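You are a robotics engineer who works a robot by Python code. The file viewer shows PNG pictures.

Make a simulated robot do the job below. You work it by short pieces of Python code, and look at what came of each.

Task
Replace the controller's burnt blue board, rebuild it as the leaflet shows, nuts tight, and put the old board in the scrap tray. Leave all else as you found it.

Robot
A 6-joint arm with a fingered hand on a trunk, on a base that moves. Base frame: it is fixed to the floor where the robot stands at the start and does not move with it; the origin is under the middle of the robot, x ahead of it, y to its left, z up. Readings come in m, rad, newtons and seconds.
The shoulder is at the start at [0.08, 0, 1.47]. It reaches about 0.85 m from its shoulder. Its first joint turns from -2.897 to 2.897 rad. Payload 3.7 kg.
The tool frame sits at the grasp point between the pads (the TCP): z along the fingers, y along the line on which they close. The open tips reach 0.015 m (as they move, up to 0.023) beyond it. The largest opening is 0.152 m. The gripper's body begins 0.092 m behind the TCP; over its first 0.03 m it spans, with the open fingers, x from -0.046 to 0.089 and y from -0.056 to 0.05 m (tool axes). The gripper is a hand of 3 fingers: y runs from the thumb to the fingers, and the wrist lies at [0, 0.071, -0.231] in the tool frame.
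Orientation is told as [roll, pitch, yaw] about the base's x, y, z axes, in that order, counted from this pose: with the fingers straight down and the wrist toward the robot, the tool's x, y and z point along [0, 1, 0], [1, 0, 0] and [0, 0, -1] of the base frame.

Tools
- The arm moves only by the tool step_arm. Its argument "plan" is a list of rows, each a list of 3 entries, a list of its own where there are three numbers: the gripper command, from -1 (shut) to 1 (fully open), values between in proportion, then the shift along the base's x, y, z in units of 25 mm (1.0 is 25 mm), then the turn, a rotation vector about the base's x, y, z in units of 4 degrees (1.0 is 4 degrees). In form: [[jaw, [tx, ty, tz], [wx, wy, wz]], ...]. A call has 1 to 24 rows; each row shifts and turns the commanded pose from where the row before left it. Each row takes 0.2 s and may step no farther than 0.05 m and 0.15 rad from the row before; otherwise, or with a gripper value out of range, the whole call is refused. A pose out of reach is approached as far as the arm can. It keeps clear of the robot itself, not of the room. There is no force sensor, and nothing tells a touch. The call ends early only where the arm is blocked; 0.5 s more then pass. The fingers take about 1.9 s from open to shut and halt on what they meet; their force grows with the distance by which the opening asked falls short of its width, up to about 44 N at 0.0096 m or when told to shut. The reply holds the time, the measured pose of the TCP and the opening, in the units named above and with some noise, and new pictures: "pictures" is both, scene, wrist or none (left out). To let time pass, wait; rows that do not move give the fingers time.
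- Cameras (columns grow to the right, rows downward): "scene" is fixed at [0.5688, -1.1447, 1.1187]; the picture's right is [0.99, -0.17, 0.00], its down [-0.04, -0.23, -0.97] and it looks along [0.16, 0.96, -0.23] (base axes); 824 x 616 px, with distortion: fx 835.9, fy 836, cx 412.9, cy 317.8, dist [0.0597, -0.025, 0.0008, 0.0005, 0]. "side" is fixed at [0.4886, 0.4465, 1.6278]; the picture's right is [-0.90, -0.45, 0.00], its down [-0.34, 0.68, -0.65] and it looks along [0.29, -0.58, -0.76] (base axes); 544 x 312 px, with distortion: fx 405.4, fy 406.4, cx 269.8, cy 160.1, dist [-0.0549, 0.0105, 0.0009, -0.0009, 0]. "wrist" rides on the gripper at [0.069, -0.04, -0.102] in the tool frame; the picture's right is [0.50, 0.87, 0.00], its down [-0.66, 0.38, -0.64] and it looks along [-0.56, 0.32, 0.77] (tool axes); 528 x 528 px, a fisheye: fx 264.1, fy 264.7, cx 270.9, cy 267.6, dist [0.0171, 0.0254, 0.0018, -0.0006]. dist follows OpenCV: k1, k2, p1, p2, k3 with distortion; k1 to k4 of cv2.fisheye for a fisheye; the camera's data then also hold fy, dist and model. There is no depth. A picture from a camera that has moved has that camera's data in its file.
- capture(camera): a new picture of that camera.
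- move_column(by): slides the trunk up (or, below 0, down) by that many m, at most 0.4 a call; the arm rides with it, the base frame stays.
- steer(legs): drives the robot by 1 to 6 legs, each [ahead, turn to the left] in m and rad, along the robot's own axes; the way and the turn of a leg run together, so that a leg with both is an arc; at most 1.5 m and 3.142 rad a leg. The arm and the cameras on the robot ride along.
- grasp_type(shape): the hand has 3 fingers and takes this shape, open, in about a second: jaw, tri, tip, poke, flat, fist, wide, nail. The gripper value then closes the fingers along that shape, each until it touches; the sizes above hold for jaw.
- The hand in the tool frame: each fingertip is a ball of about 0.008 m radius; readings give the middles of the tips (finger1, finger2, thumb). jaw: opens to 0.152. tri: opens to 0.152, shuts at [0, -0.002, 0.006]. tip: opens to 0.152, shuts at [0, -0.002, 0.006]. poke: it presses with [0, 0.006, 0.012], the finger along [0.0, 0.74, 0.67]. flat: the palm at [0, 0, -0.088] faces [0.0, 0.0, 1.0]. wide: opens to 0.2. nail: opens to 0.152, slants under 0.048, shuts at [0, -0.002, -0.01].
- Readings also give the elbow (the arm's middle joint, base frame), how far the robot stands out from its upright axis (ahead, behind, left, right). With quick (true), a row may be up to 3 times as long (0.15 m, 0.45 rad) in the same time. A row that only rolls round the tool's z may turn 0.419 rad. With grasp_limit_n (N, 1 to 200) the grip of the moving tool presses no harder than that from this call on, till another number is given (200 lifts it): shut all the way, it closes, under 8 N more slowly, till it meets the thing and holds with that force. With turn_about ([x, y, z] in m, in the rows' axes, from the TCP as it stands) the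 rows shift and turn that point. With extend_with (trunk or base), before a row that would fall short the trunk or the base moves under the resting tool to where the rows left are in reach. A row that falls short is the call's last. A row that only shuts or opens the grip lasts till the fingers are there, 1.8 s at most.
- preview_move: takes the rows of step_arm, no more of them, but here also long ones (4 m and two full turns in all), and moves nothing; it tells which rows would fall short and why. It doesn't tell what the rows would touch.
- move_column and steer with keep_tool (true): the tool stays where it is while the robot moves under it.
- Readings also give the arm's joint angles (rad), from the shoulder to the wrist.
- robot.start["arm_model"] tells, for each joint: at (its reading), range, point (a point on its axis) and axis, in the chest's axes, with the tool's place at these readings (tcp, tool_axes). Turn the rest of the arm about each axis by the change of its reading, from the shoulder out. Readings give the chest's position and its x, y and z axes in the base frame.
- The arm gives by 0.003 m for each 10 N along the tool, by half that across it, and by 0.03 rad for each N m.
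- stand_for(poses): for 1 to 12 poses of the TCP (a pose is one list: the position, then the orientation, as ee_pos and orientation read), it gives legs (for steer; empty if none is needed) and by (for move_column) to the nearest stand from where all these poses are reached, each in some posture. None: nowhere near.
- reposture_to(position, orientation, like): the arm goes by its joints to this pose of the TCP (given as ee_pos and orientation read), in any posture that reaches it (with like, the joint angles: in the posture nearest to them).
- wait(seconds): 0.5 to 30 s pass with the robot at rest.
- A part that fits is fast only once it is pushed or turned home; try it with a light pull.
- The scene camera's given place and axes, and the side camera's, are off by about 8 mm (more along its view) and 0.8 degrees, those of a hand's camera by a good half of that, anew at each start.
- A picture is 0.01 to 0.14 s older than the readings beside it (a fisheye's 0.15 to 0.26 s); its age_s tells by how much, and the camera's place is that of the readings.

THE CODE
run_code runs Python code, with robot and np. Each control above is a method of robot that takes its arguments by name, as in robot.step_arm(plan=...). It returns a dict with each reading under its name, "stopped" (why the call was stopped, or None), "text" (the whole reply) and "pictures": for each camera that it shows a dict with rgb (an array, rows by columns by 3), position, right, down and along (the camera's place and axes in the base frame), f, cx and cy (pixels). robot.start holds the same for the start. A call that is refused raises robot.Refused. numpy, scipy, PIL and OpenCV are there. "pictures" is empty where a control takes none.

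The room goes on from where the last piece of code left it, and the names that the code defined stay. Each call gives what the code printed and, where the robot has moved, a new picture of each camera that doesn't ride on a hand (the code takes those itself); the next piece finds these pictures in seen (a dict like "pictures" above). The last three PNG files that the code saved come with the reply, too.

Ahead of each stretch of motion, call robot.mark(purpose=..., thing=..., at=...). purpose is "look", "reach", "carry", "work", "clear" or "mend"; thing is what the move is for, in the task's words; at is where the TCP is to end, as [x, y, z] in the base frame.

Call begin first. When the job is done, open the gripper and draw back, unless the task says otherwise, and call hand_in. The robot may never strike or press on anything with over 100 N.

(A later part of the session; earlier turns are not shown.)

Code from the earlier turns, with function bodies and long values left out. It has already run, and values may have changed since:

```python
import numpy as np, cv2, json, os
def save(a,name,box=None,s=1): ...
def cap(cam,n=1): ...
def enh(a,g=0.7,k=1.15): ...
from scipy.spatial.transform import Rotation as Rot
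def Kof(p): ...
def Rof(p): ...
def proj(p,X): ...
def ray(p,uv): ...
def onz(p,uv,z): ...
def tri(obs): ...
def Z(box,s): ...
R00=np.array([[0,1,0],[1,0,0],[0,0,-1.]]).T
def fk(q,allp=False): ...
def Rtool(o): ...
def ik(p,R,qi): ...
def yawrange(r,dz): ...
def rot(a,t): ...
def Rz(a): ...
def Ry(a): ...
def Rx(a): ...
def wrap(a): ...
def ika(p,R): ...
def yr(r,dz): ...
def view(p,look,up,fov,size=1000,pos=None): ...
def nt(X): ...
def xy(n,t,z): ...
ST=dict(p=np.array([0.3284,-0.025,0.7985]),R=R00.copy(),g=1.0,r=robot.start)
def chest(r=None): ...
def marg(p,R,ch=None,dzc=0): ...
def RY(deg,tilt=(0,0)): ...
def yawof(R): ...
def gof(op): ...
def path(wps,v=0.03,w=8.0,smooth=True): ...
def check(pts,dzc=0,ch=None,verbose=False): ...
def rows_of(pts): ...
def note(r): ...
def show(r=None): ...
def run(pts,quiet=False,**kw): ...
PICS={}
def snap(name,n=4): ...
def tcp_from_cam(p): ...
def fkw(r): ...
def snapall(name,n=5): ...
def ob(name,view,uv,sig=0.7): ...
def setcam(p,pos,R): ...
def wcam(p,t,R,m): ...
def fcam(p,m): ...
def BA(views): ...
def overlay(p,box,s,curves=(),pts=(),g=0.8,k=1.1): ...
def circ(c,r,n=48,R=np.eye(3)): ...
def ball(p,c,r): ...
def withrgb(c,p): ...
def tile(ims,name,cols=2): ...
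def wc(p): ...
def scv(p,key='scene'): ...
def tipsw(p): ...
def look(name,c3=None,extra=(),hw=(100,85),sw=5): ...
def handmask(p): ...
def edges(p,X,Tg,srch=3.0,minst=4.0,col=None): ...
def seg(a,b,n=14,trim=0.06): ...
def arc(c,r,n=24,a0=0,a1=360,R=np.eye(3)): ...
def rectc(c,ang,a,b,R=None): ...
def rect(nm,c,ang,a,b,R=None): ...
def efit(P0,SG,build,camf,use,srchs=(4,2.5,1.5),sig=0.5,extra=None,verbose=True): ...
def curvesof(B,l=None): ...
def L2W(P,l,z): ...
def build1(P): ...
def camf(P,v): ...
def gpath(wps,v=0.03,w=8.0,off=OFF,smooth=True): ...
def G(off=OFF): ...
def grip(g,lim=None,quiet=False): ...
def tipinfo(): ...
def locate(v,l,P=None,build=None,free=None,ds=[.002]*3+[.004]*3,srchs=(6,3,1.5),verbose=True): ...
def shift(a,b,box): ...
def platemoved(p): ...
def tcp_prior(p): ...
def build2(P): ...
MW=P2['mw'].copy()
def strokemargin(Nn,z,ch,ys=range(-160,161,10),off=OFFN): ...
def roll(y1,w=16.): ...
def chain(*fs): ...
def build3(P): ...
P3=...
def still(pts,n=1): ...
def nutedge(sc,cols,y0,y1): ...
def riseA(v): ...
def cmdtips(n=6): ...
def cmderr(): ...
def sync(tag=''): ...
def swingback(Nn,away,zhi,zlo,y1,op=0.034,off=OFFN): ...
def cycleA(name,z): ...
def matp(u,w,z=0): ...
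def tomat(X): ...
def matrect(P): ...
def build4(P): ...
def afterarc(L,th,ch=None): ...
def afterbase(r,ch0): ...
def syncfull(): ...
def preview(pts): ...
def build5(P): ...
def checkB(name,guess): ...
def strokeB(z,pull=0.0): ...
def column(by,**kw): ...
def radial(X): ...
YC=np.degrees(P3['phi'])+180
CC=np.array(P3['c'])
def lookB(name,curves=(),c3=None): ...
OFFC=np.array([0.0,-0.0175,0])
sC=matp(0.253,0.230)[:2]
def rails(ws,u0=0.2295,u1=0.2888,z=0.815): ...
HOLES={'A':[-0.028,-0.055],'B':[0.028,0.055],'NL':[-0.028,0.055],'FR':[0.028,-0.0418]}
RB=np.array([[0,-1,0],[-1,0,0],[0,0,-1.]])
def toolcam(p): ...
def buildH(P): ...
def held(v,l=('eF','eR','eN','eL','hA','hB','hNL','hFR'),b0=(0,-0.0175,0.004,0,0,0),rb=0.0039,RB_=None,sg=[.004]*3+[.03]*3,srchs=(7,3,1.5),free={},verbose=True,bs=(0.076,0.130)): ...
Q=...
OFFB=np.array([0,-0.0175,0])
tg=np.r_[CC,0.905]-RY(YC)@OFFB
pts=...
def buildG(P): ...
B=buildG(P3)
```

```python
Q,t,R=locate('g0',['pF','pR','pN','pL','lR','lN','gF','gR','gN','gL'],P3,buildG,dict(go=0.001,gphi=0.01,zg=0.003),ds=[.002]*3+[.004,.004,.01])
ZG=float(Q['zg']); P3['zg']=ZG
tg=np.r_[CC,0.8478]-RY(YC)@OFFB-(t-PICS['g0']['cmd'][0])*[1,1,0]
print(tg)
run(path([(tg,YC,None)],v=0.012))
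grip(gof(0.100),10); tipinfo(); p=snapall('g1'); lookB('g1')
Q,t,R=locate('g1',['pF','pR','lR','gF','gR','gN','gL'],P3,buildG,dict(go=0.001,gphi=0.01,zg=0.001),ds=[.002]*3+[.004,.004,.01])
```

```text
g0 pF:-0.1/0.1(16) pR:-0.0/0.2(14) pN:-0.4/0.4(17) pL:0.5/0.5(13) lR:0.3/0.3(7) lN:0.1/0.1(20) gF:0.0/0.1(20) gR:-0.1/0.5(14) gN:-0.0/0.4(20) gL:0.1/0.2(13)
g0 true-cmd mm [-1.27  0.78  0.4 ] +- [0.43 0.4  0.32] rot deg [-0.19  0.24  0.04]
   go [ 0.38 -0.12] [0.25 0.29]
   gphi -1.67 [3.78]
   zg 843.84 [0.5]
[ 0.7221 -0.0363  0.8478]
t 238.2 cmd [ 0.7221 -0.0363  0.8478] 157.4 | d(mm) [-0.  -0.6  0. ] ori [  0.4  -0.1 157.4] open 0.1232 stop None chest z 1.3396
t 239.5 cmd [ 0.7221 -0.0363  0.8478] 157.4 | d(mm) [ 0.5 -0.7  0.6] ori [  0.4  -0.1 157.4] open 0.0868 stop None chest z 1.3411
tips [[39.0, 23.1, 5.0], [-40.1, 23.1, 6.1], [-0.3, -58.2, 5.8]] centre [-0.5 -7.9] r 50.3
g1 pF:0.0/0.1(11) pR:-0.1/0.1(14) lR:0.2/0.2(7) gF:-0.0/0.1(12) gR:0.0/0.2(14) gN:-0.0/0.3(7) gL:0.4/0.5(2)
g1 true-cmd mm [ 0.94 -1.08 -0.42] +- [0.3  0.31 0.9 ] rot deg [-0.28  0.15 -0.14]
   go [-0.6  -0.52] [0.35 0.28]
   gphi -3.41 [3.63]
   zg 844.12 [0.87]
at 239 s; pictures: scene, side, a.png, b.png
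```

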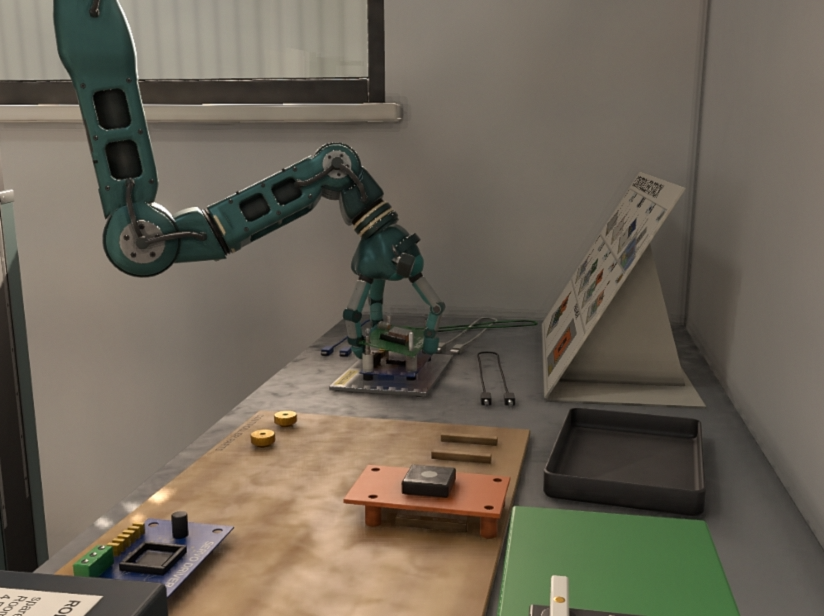

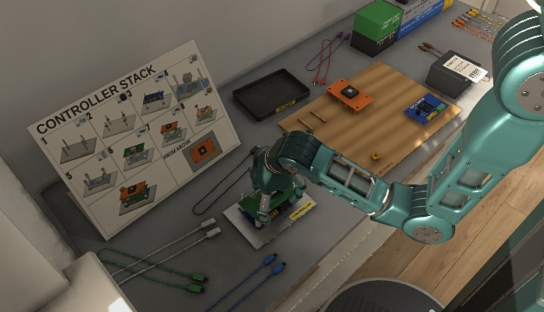

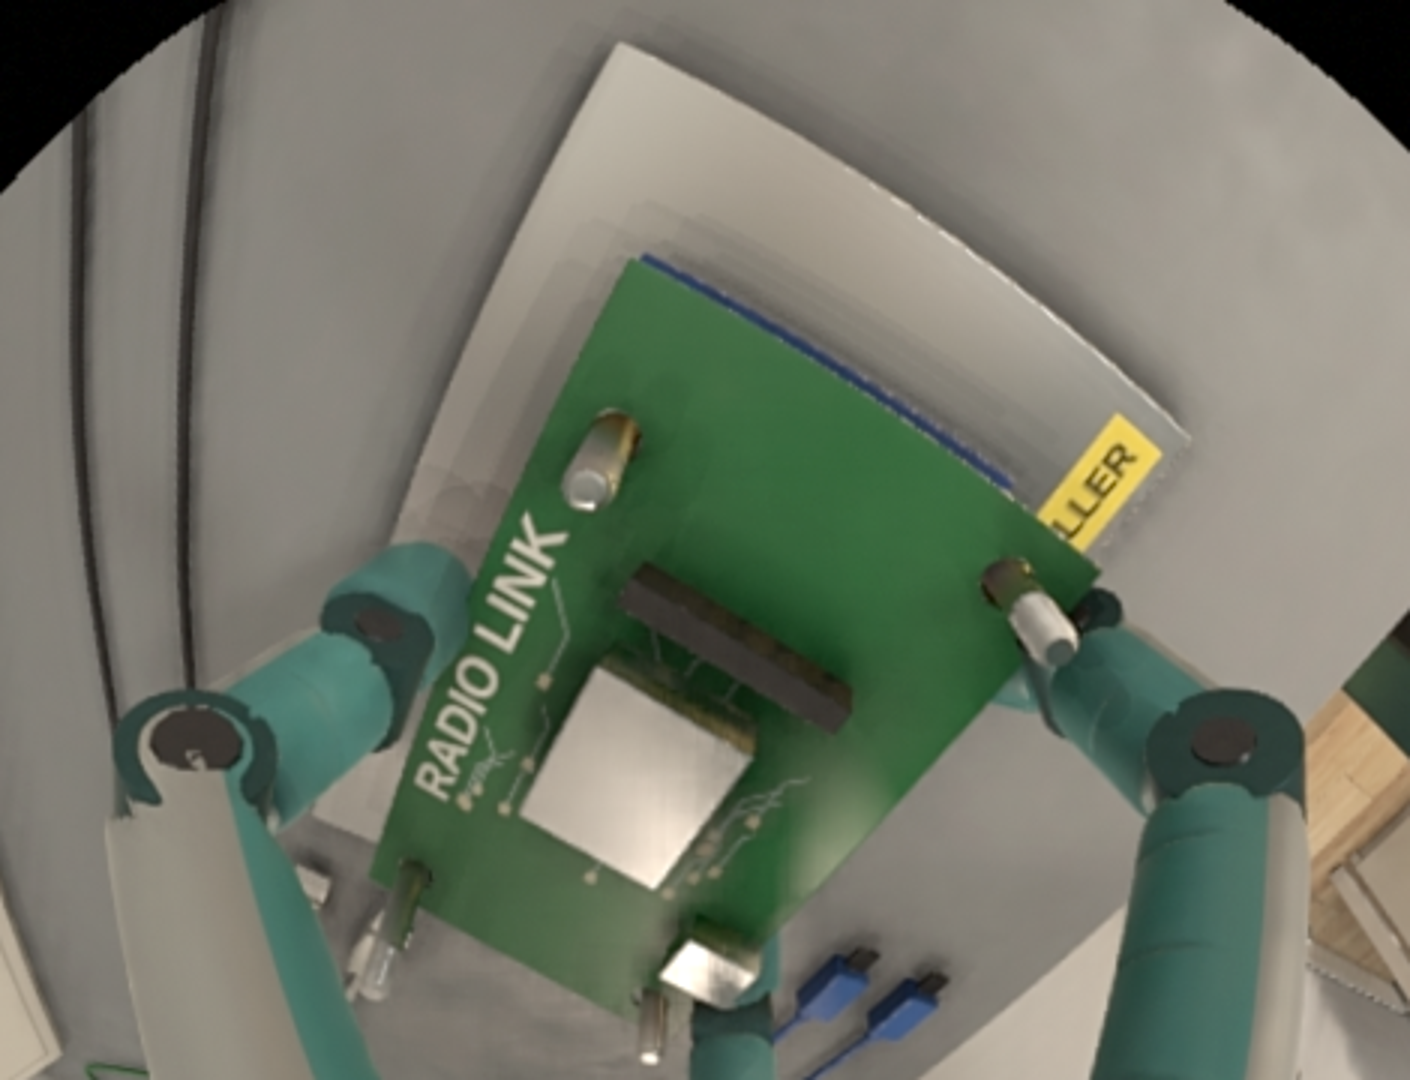

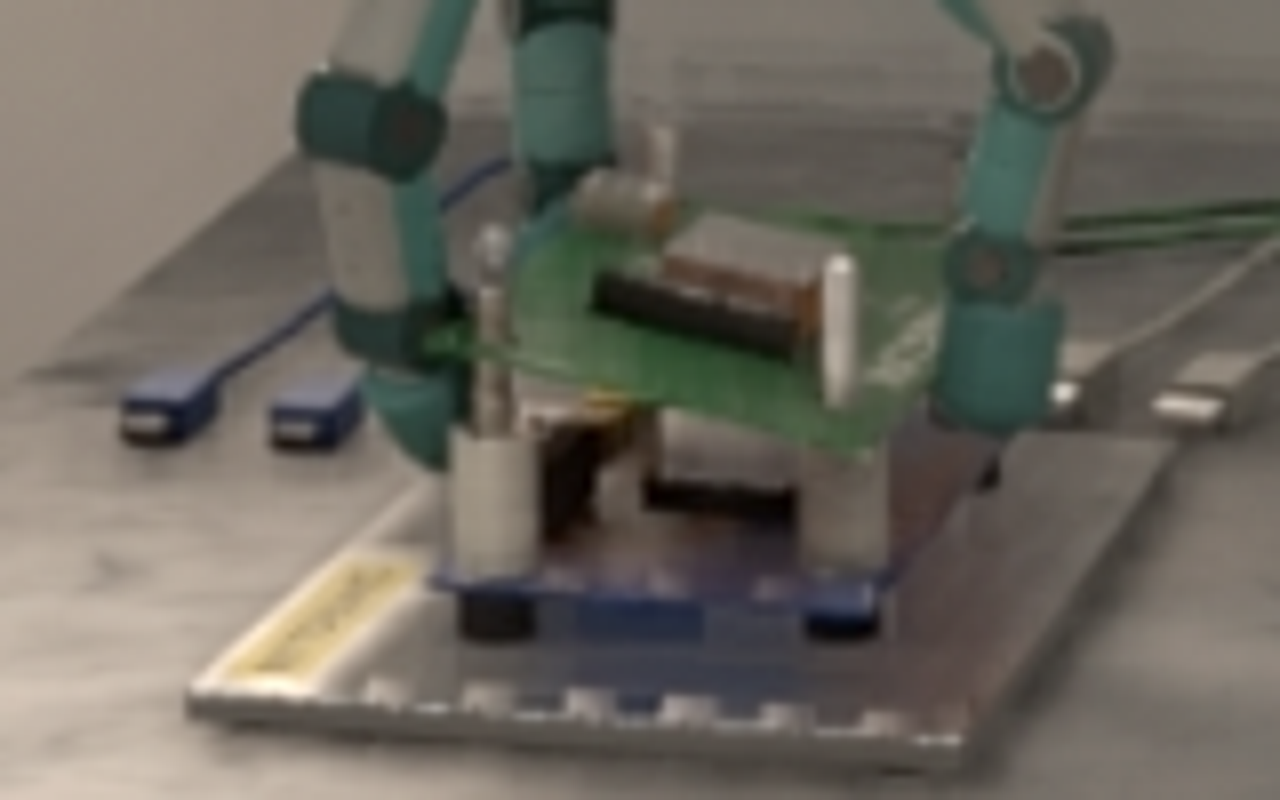

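```python
robot.mark(purpose='mend',thing='green board: grip it level',at=[*tg[:2],0.8517])
run(path([(ST['p'],None,gof(0.108)),]),quiet=True); 
run([(ST['p']+[0,0,0.002],YC,gof(0.116)),(ST['p']+[0,0,0.0039],YC,gof(0.122)),(ST['p']+[0,0,0.0039],YC,gof(0.122)),(ST['p']+[0,0,0.0039],YC,gof(0.122))]); sync(); tipinfo()
p=snapall('g2'); lookB('g2')
```

```text
t 241.4 cmd [ 0.7221 -0.0363  0.8517] 157.4 | d(mm) [ 0.8 -1.   1.6] ori [  0.4  -0.1 157.4] open 0.1201 stop None chest z 1.3406
sync  [-0.5  0.6  0.3]
tips [[60.1, 33.5, 5.9], [-58.4, 33.6, 6.8], [0.3, -69.4, 5.6]] centre [ 0.8 -0.9] r 68.5
at 241 s; pictures: scene, side, a.png, b.png
```

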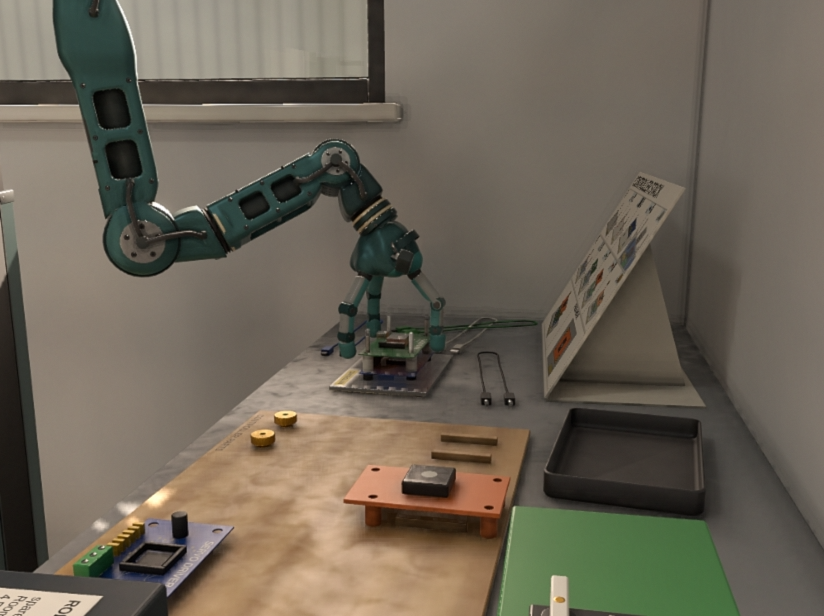

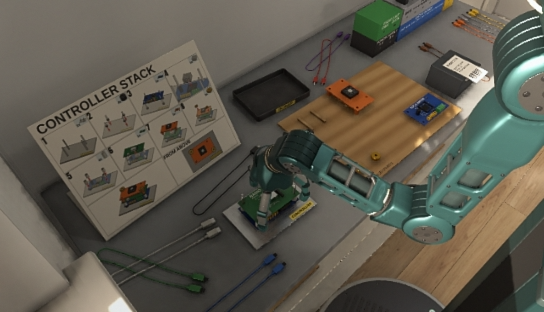

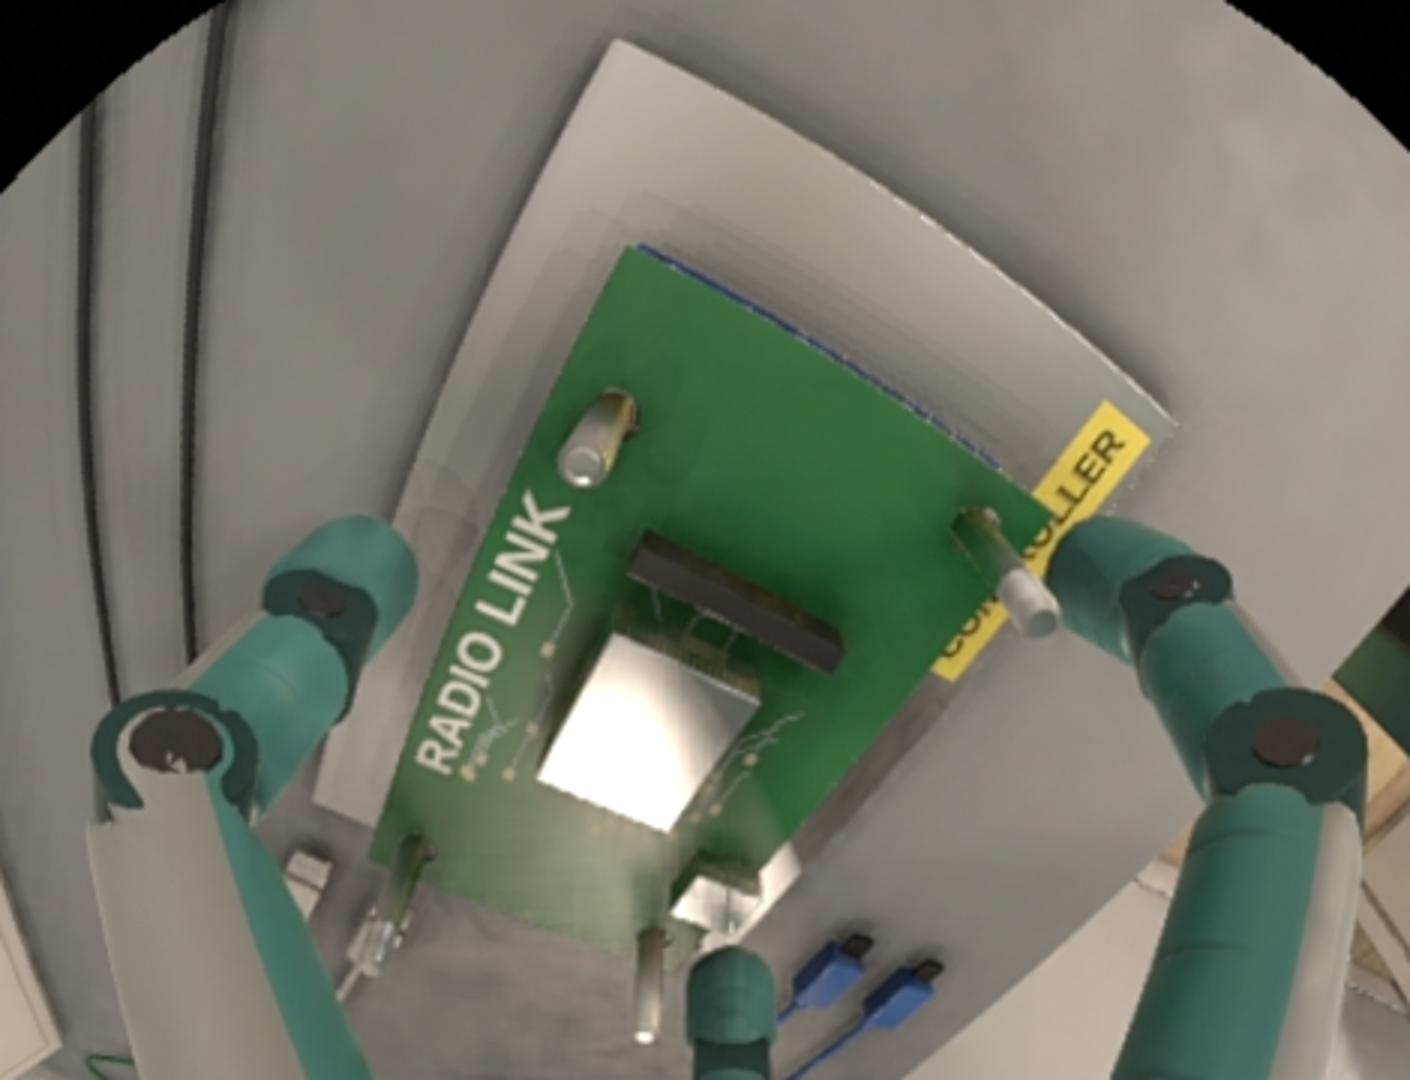

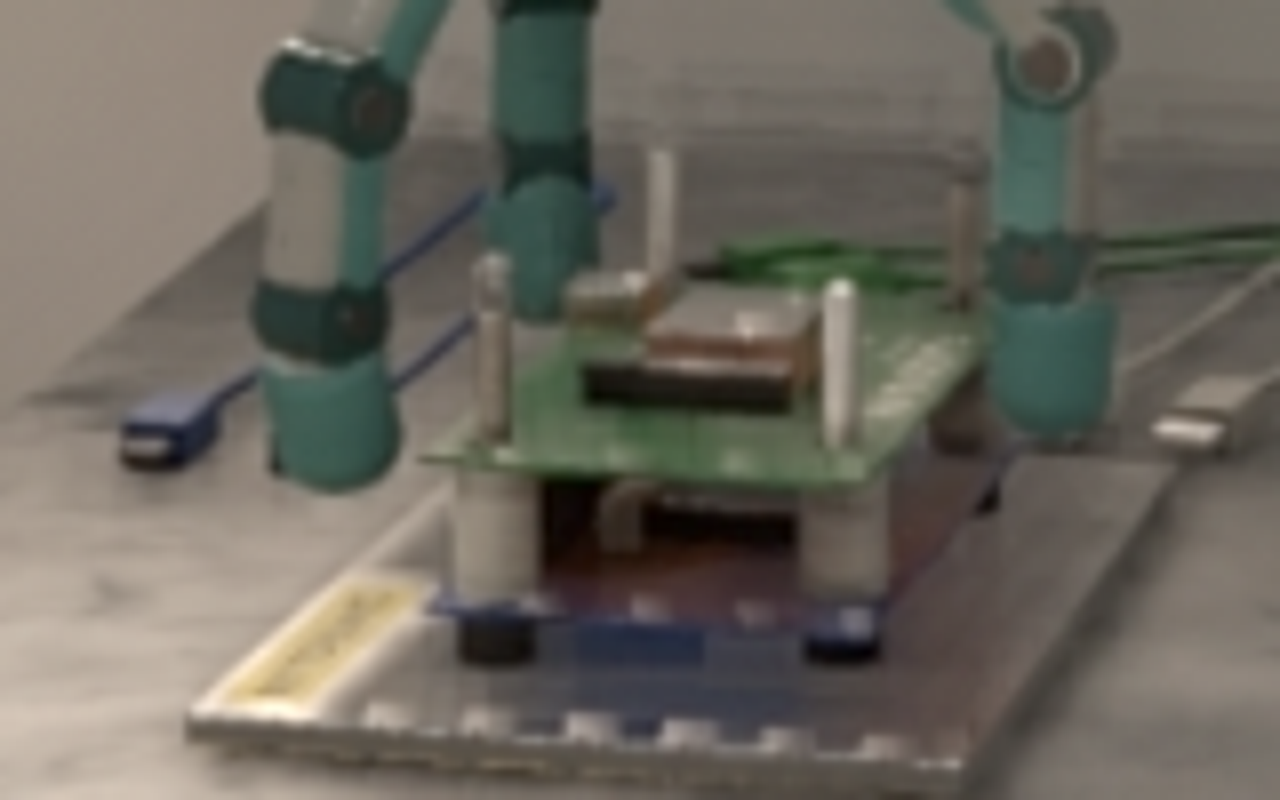

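```python
Q=held('g2',l=('eF','eR','eN','eL'),b0=(0,-0.017,0.008,0,0,0),sg=[.003]*3+[.003,.003,.02])
grip(gof(0.098),6); tipinfo(); p=snapall('g3'); lookB('g3')
Q=held('g3',l=('eF','eR','eN','eL'),b0=(0,-0.017,0.008,0,0,0))
```

```text
g2 eF:-0.1/0.1(17) eR:0.0/0.1(12) eN:-0.1/0.3(18) eL:1.1/1.1(9)
g2 board in tool mm [  0.43 -15.97   8.61] +- [0.11 0.1  0.28] rot deg [ 0.02 -0.1   0.05] +- [0.17 0.16 0.15] rb 3.9
t 242.7 cmd [ 0.7216 -0.0357  0.852 ] 157.4 | d(mm) [ 1.2 -1.7  1.2] ori [  0.4  -0.1 157.4] open 0.0973 stop None chest z 1.3407
tips [[47.6, 27.3, 6.1], [-47.9, 28.1, 6.8], [-1.0, -61.4, 6.0]] centre [-0.4 -4.1] r 57.3
g3 eF:0.0/0.2(13) eR:0.0/0.2(12) eN:-0.1/0.2(13) eL:0.1/0.4(11)
g3 board in tool mm [  0.29 -16.15   7.85] +- [0.13 0.16 0.46] rot deg [ 0.19 -0.74 -0.16] +- [0.9  0.35 0.19] rb 3.9
at 243 s; pictures: scene, side, a.png, b.png
```

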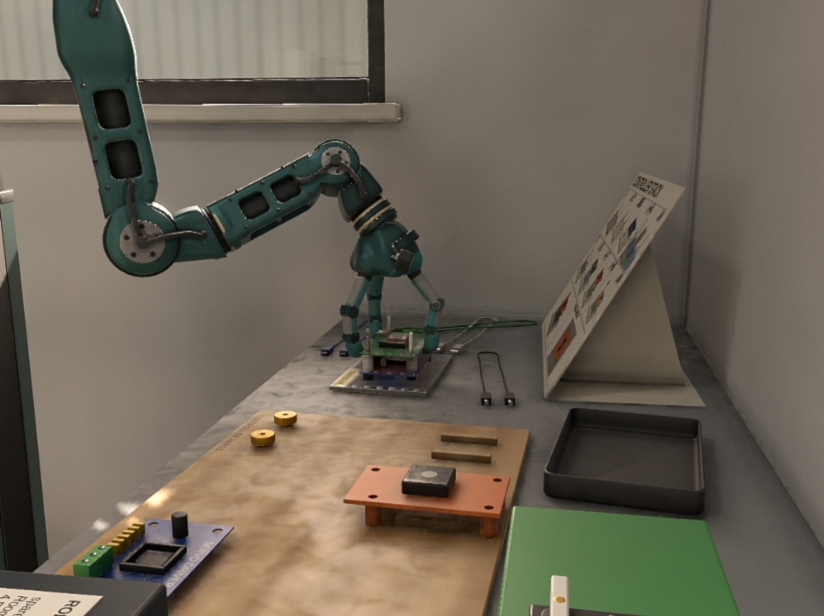

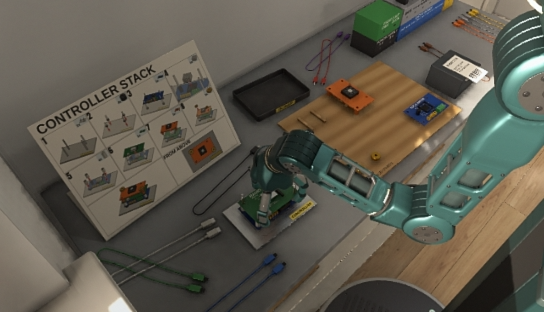

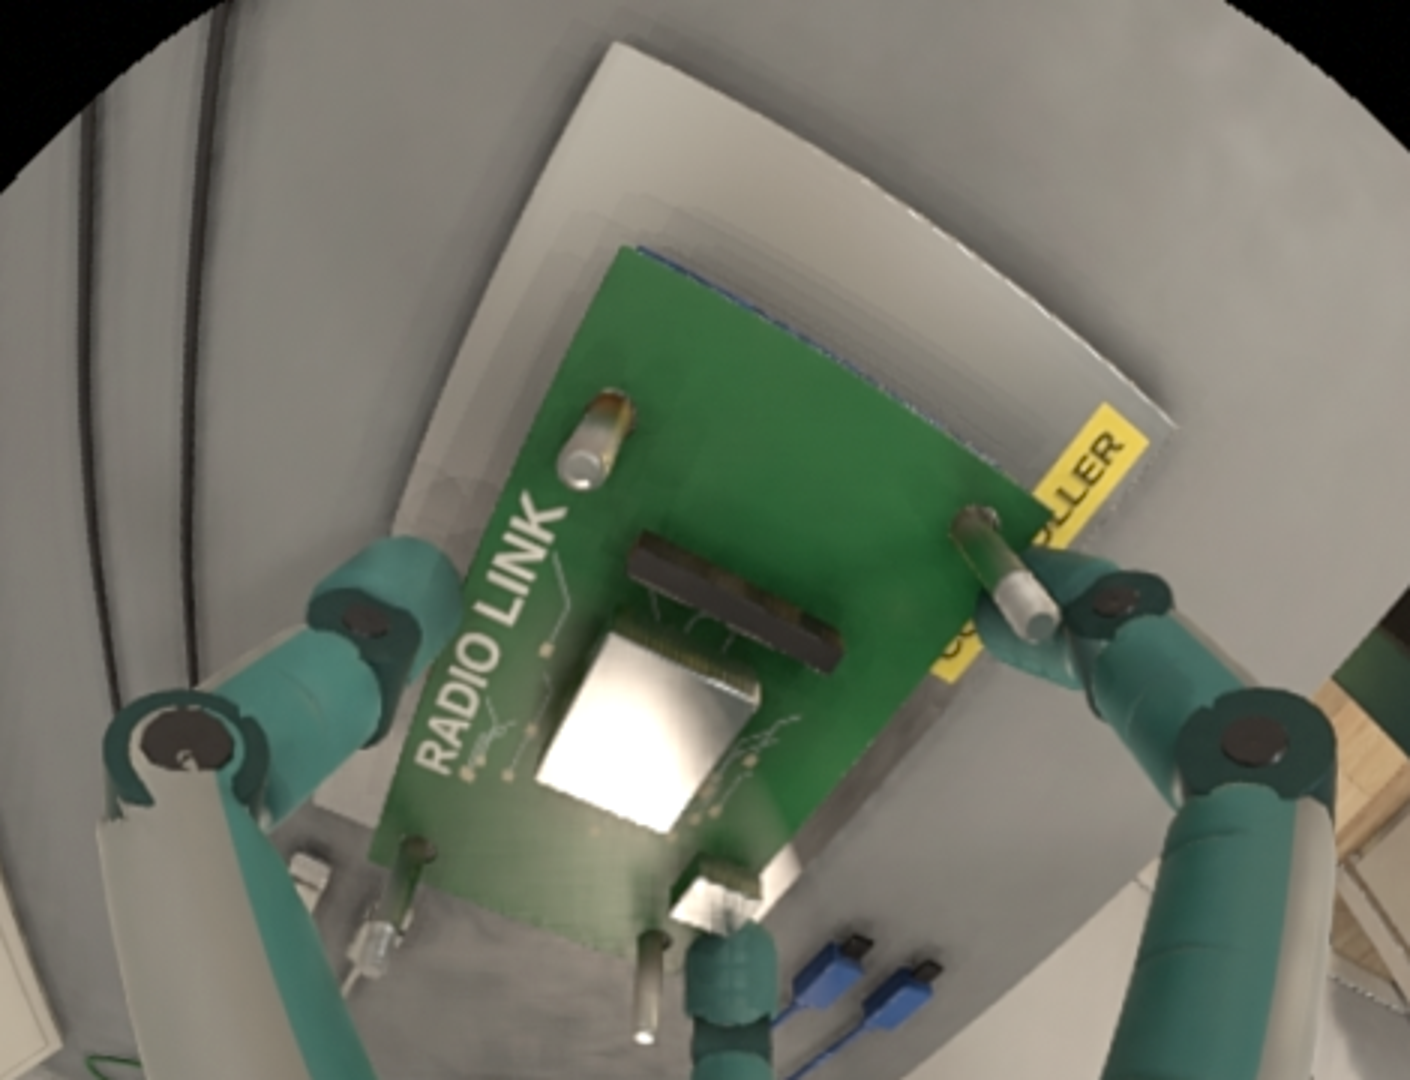

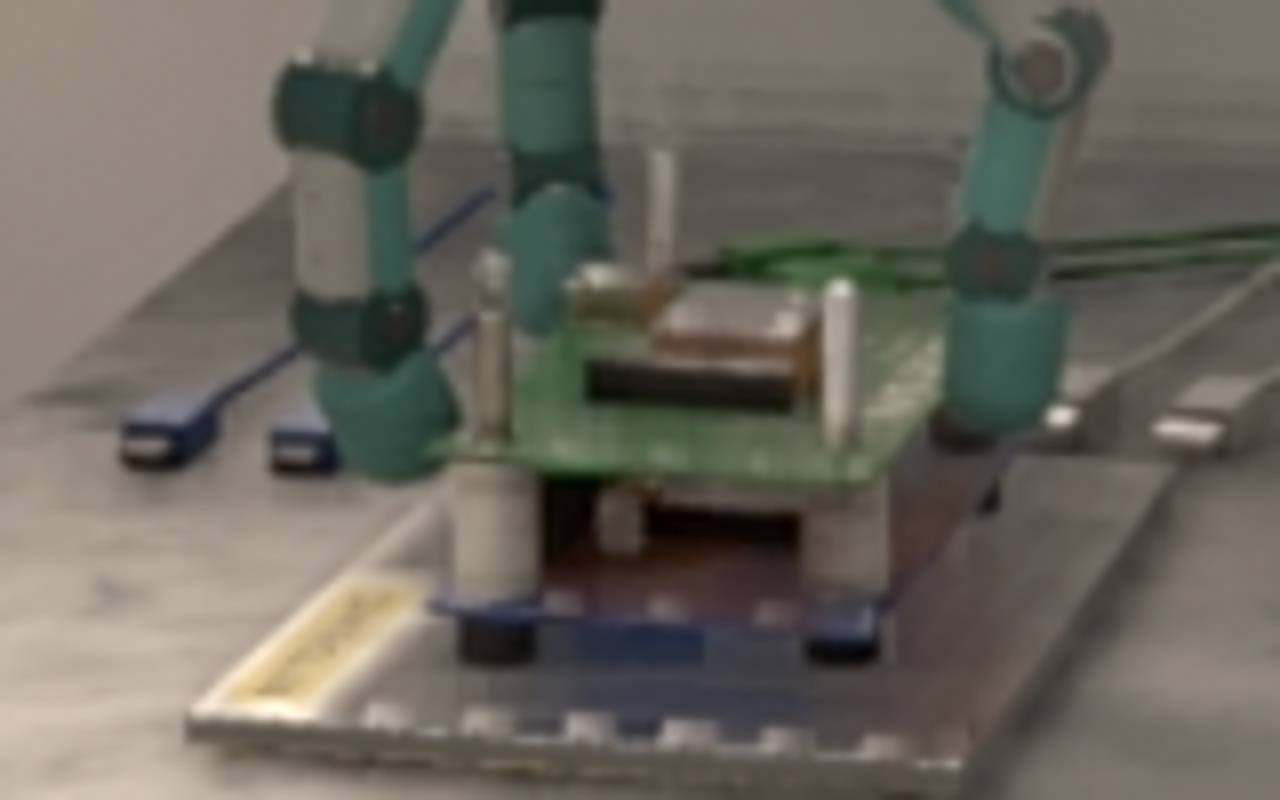

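```python
robot.mark(purpose='carry',thing='green board, to the rails on the mat',at=list(matp(0.259,0.08,0.825)))
run(still(path([(ST['p']+[0,0,0.048],None,None)],v=0.004))); sync(); tipinfo()
p=snapall('g4'); lookB('g4',c3=np.r_[CC,0.865])
Q=held('g4',b0=(0.0003,-0.016,0.008,0,0,0))
```

```text
t 245.6 cmd [ 0.7216 -0.0357  0.9   ] 157.4 | d(mm) [ 1.   0.3 -0.2] ori [  0.3   0.1 157.4] open 0.0979 stop None chest z 1.3406
tips [[50.2, 28.1, 5.9], [-49.9, 28.9, 6.2], [-0.2, -56.9, 6.1]] centre [-0.1  0.5] r 57.4
g4 eF:-0.1/0.6(8) eR:0.1/0.4(6) eN:1.3/1.3(2) eL:-1.0/1.0(3) hA:-0.0/0.2(11) hFR:-0.0/1.1(6)
g4 board in tool mm [  1.18 -16.36   5.67] +- [0.16 0.26 0.62] rot deg [ 0.56 -0.72 -0.89] +- [1.41 0.47 0.35] rb 3.83
at 246 s; pictures: scene, side, a.png, b.png
```

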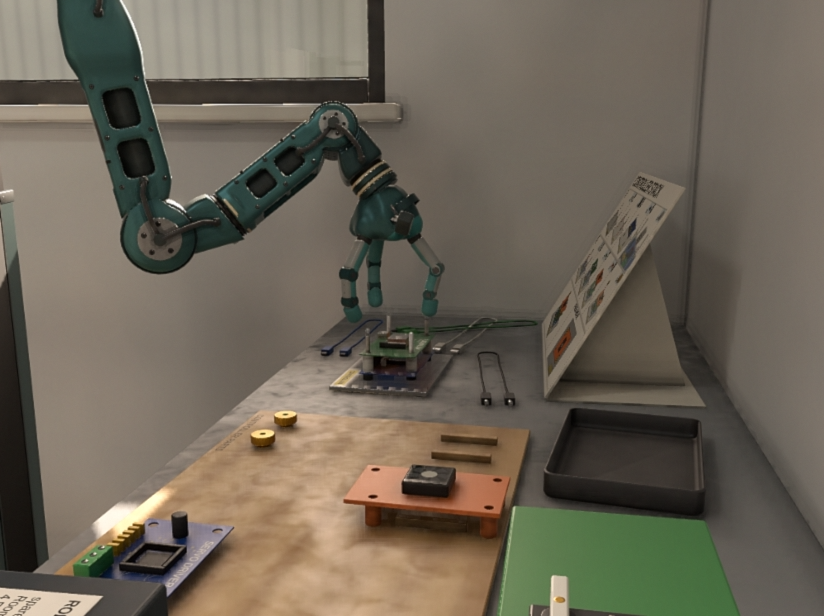

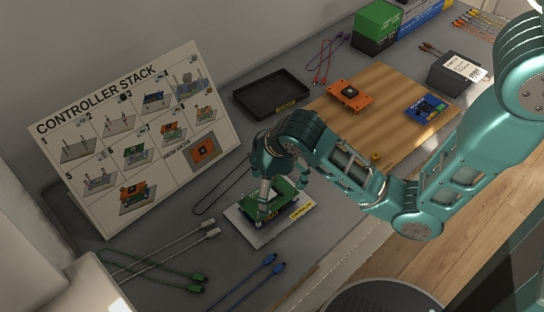

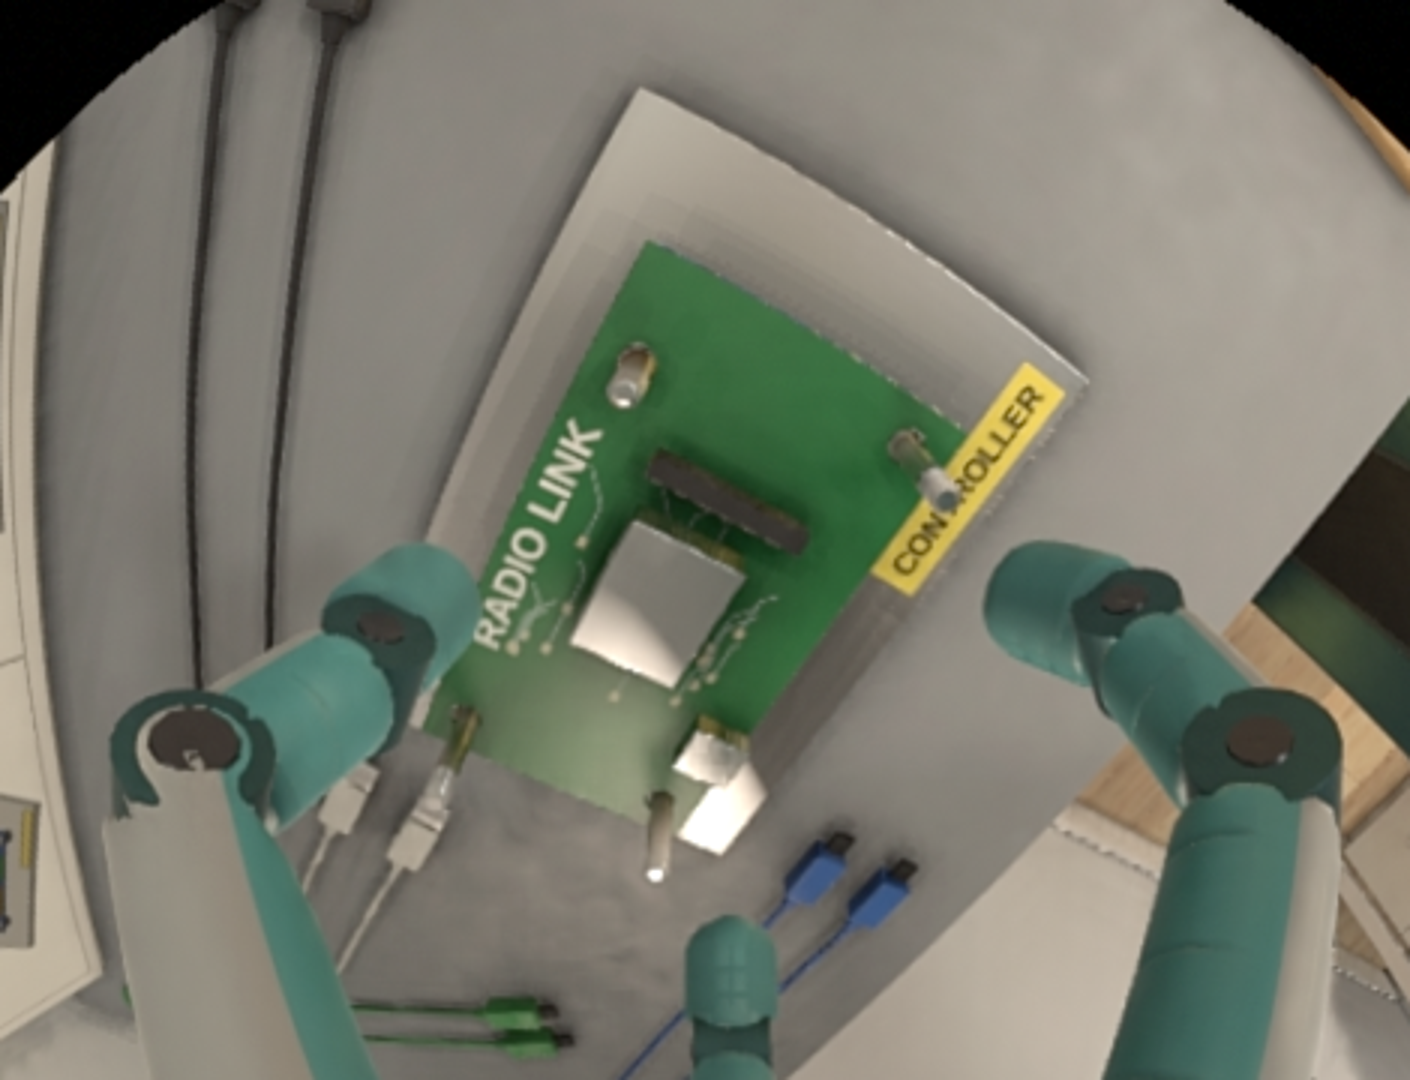

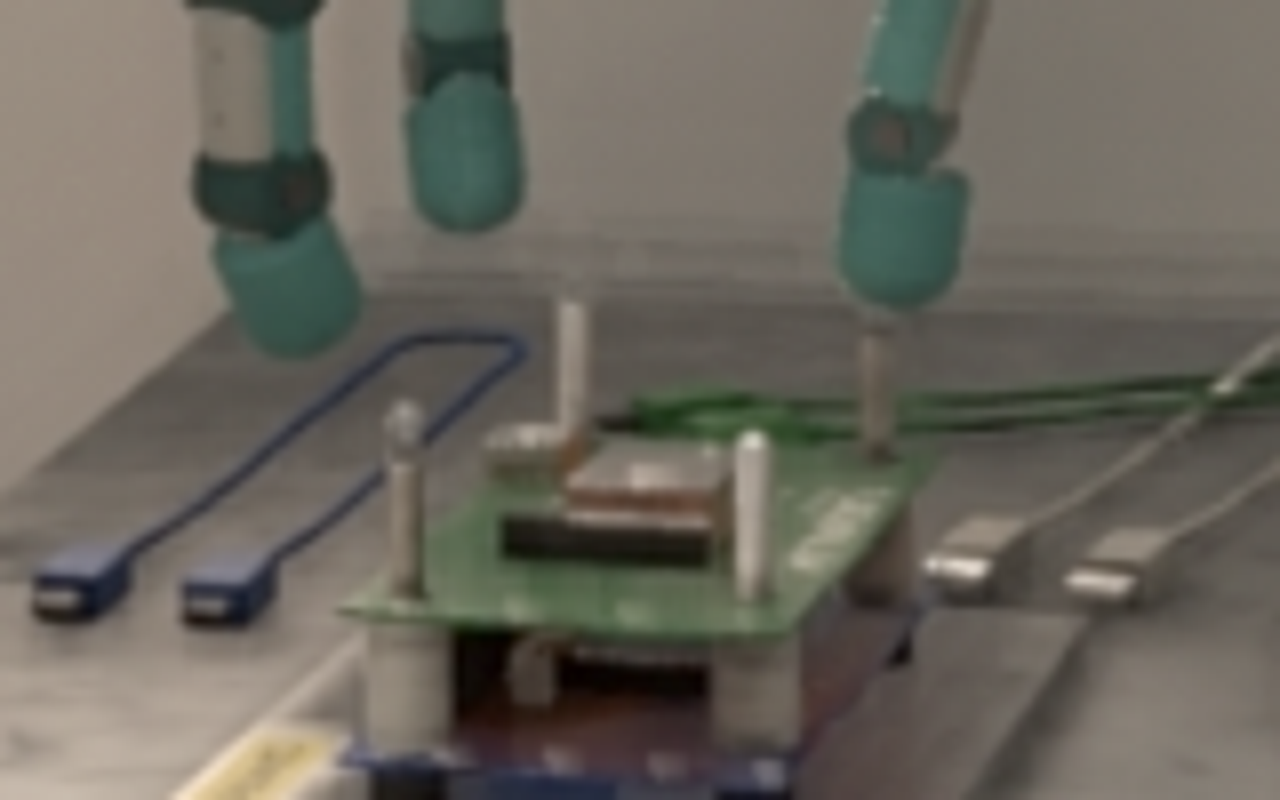

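```python
Q,t,R=locate('g4',['pF','pR','pN','lR','lN','gF','gR','gN'],P3,buildG,dict(go=0.001,gphi=0.01,zg=0.002),ds=[.002]*3+[.004,.004,.01])
robot.mark(purpose='mend',thing='green board: grip it again',at=[*tg[:2],0.849])
e=t-PICS['g4']['cmd'][0]; cg=L2W(Q,Q['go'],0)[:2]
tg=np.r_[cg,0.8492]-RY(YC)@np.array([0,-0.0155,0])-e*[0.7,0.7,0.5]; print(tg)
run(still(path([(ST['p']*[1,1,0]+[0,0,0.885],YC,gof(0.118)),(tg,YC,gof(0.120))],v=0.009))); sync()
p=snapall('g5',3); Q=held('g5',l=('eF','eR','eN'),b0=(0,-0.0155,0.0055,0,0,0),sg=[.003]*3+[.003,.003,.02])
```

```text
g4 pF:-0.0/0.1(14) pR:-0.1/0.2(14) pN:-0.6/0.6(19) lR:0.3/0.3(7) lN:0.2/0.2(20) gF:0.0/0.1(14) gR:-0.1/0.4(14) gN:0.0/0.2(20)
g4 true-cmd mm [-0.46 -0.53  0.23] +- [0.43 0.39 0.38] rot deg [-0.05  0.01  0.1 ]
   go [0.46 0.06] [0.27 0.29]
   gphi -1.18 [3.8]
   zg 843.82 [0.59]
[ 0.7235 -0.0361  0.8491]
t 247.4 cmd [ 0.7235 -0.0361  0.8491] 157.4 | d(mm) [ 0.5 -0.2  1.5] ori [  0.4  -0.1 157.4] open 0.1192 stop None chest z 1.3406
sync  [ 0.  -0.3 -0.6]
g5 eF:-0.0/0.1(17) eR:0.0/0.1(14) eN:-0.0/0.2(17)
g5 board in tool mm [ -0.03 -15.48   7.52] +- [0.11 0.1  0.3 ] rot deg [ 0.   -0.01  0.1 ] +- [0.17 0.16 0.15] rb 3.9
at 247 s; pictures: scene, side
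```

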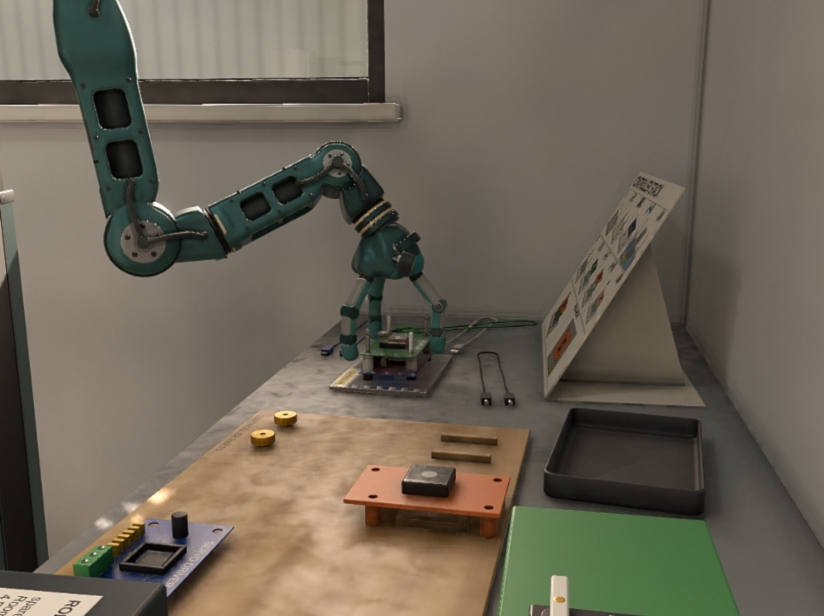

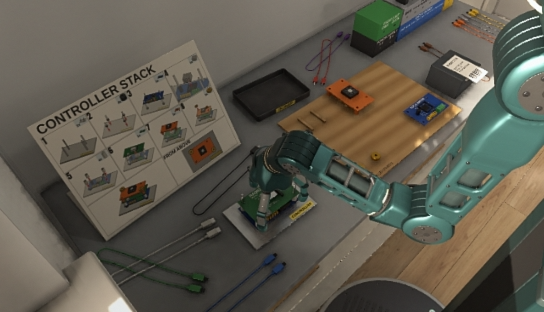

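```python
for v in ('g1','g2','g3','g5'):
    print(v,PICS[v]['cmd'][0][2],PICS[v]['r']['ee_pos'][2],round(tcp_from_cam(PICS[v])[0][2],4),'palm shift px',shift(PICS['g5']['scene'],PICS[v]['scene'],(345,205,428,272)))
    Q,t,R=locate(v,['pF','pR','lR','lFr','lNr'],P3,buildG,None,ds=[.002]*3+[.002,.002,.004],verbose=False)
```

```text
g1 0.8478 0.8484 0.848 palm shift px [-0.4   1.15]
g1 true-cmd mm [ 0.74 -0.94  0.5 ] +- [0.2  0.16 0.36] rot deg [-0.21  0.12 -0.1 ]
g2 0.8519888888888889 0.8533 0.8532 palm shift px [-1.52 -2.2 ]
g2 true-cmd mm [-0.02 -0.11  0.41] +- [0.21 0.17 0.38] rot deg [-0.2   0.13 -0.06]
g3 0.8519888888888889 0.8532 0.8531 palm shift px [-1.54 -2.15]
g3 true-cmd mm [-0.05 -0.58  0.48] +- [0.21 0.17 0.38] rot deg [-0.2   0.13 -0.09]
g5 0.8484888888888888 0.8506 0.8492 palm shift px [ 0. -0.]
g5 true-cmd mm [-0.17 -0.04  2.46] +- [0.19 0.16 0.37] rot deg [-0.2   0.16 -0.04]
at 247 s; pictures: none, as the robot has not moved
```

```python
def still(pts,n=2): return pts+[pts[-1]]*n
grip(gof(0.080),7.5); tipinfo(); p=snapall('g6',3)
Q=held('g6',l=('eF','eR','eN','eL'),b0=(0,-0.0155,0.0058,0,0,0))
run(still(path([(ST['p']+[0,0,0.008],None,None)],v=0.003))); tipinfo()
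p=snapall('g7'); lookB('g7')
Q=held('g7',l=('eF','eR','eN','eL'),b0=Q['b'])
```

```text
t 248.9 cmd [ 0.7235 -0.0363  0.8485] 157.4 | d(mm) [-0.3  0.2  0.1] ori [  0.4   0.1 157.5] open 0.0849 stop None chest z 1.3406
tips [[38.5, 21.7, 6.7], [-38.2, 21.9, 6.0], [-0.1, -58.2, 6.1]] centre [ 0.1 -9. ] r 49.2
g6 eF:-0.0/0.1(12) eR:0.1/0.4(13) eN:0.0/0.6(7) eL:-0.1/0.1(1)
g6 board in tool mm [ -0.19 -14.37   7.71] +- [0.15 0.2  0.97] rot deg [-0.12  0.77  0.2 ] +- [1.63 0.48 0.19] rb 3.9
t 250.2 cmd [ 0.7235 -0.0363  0.8565] 157.4 | d(mm) [-0.1  0.  -0.2] ori [  0.4  -0.1 157.5] open 0.0844 stop None chest z 1.3405
tips [[37.3, 21.6, 5.9], [-36.9, 22.7, 5.5], [0.8, -59.5, 5.2]] centre [ -0.3 -10.3] r 49.3
g7 eF:0.0/0.1(12) eR:-0.0/0.2(14) eN:-0.1/0.5(7) eL:-1.5/1.5(1)
g7 board in tool mm [  0.92 -14.76   6.45] +- [0.14 0.21 0.94] rot deg [-0.49  1.16  0.23] +- [1.63 0.63 0.18] rb 3.9
at 250 s; pictures: scene, side, a.png, b.png
```

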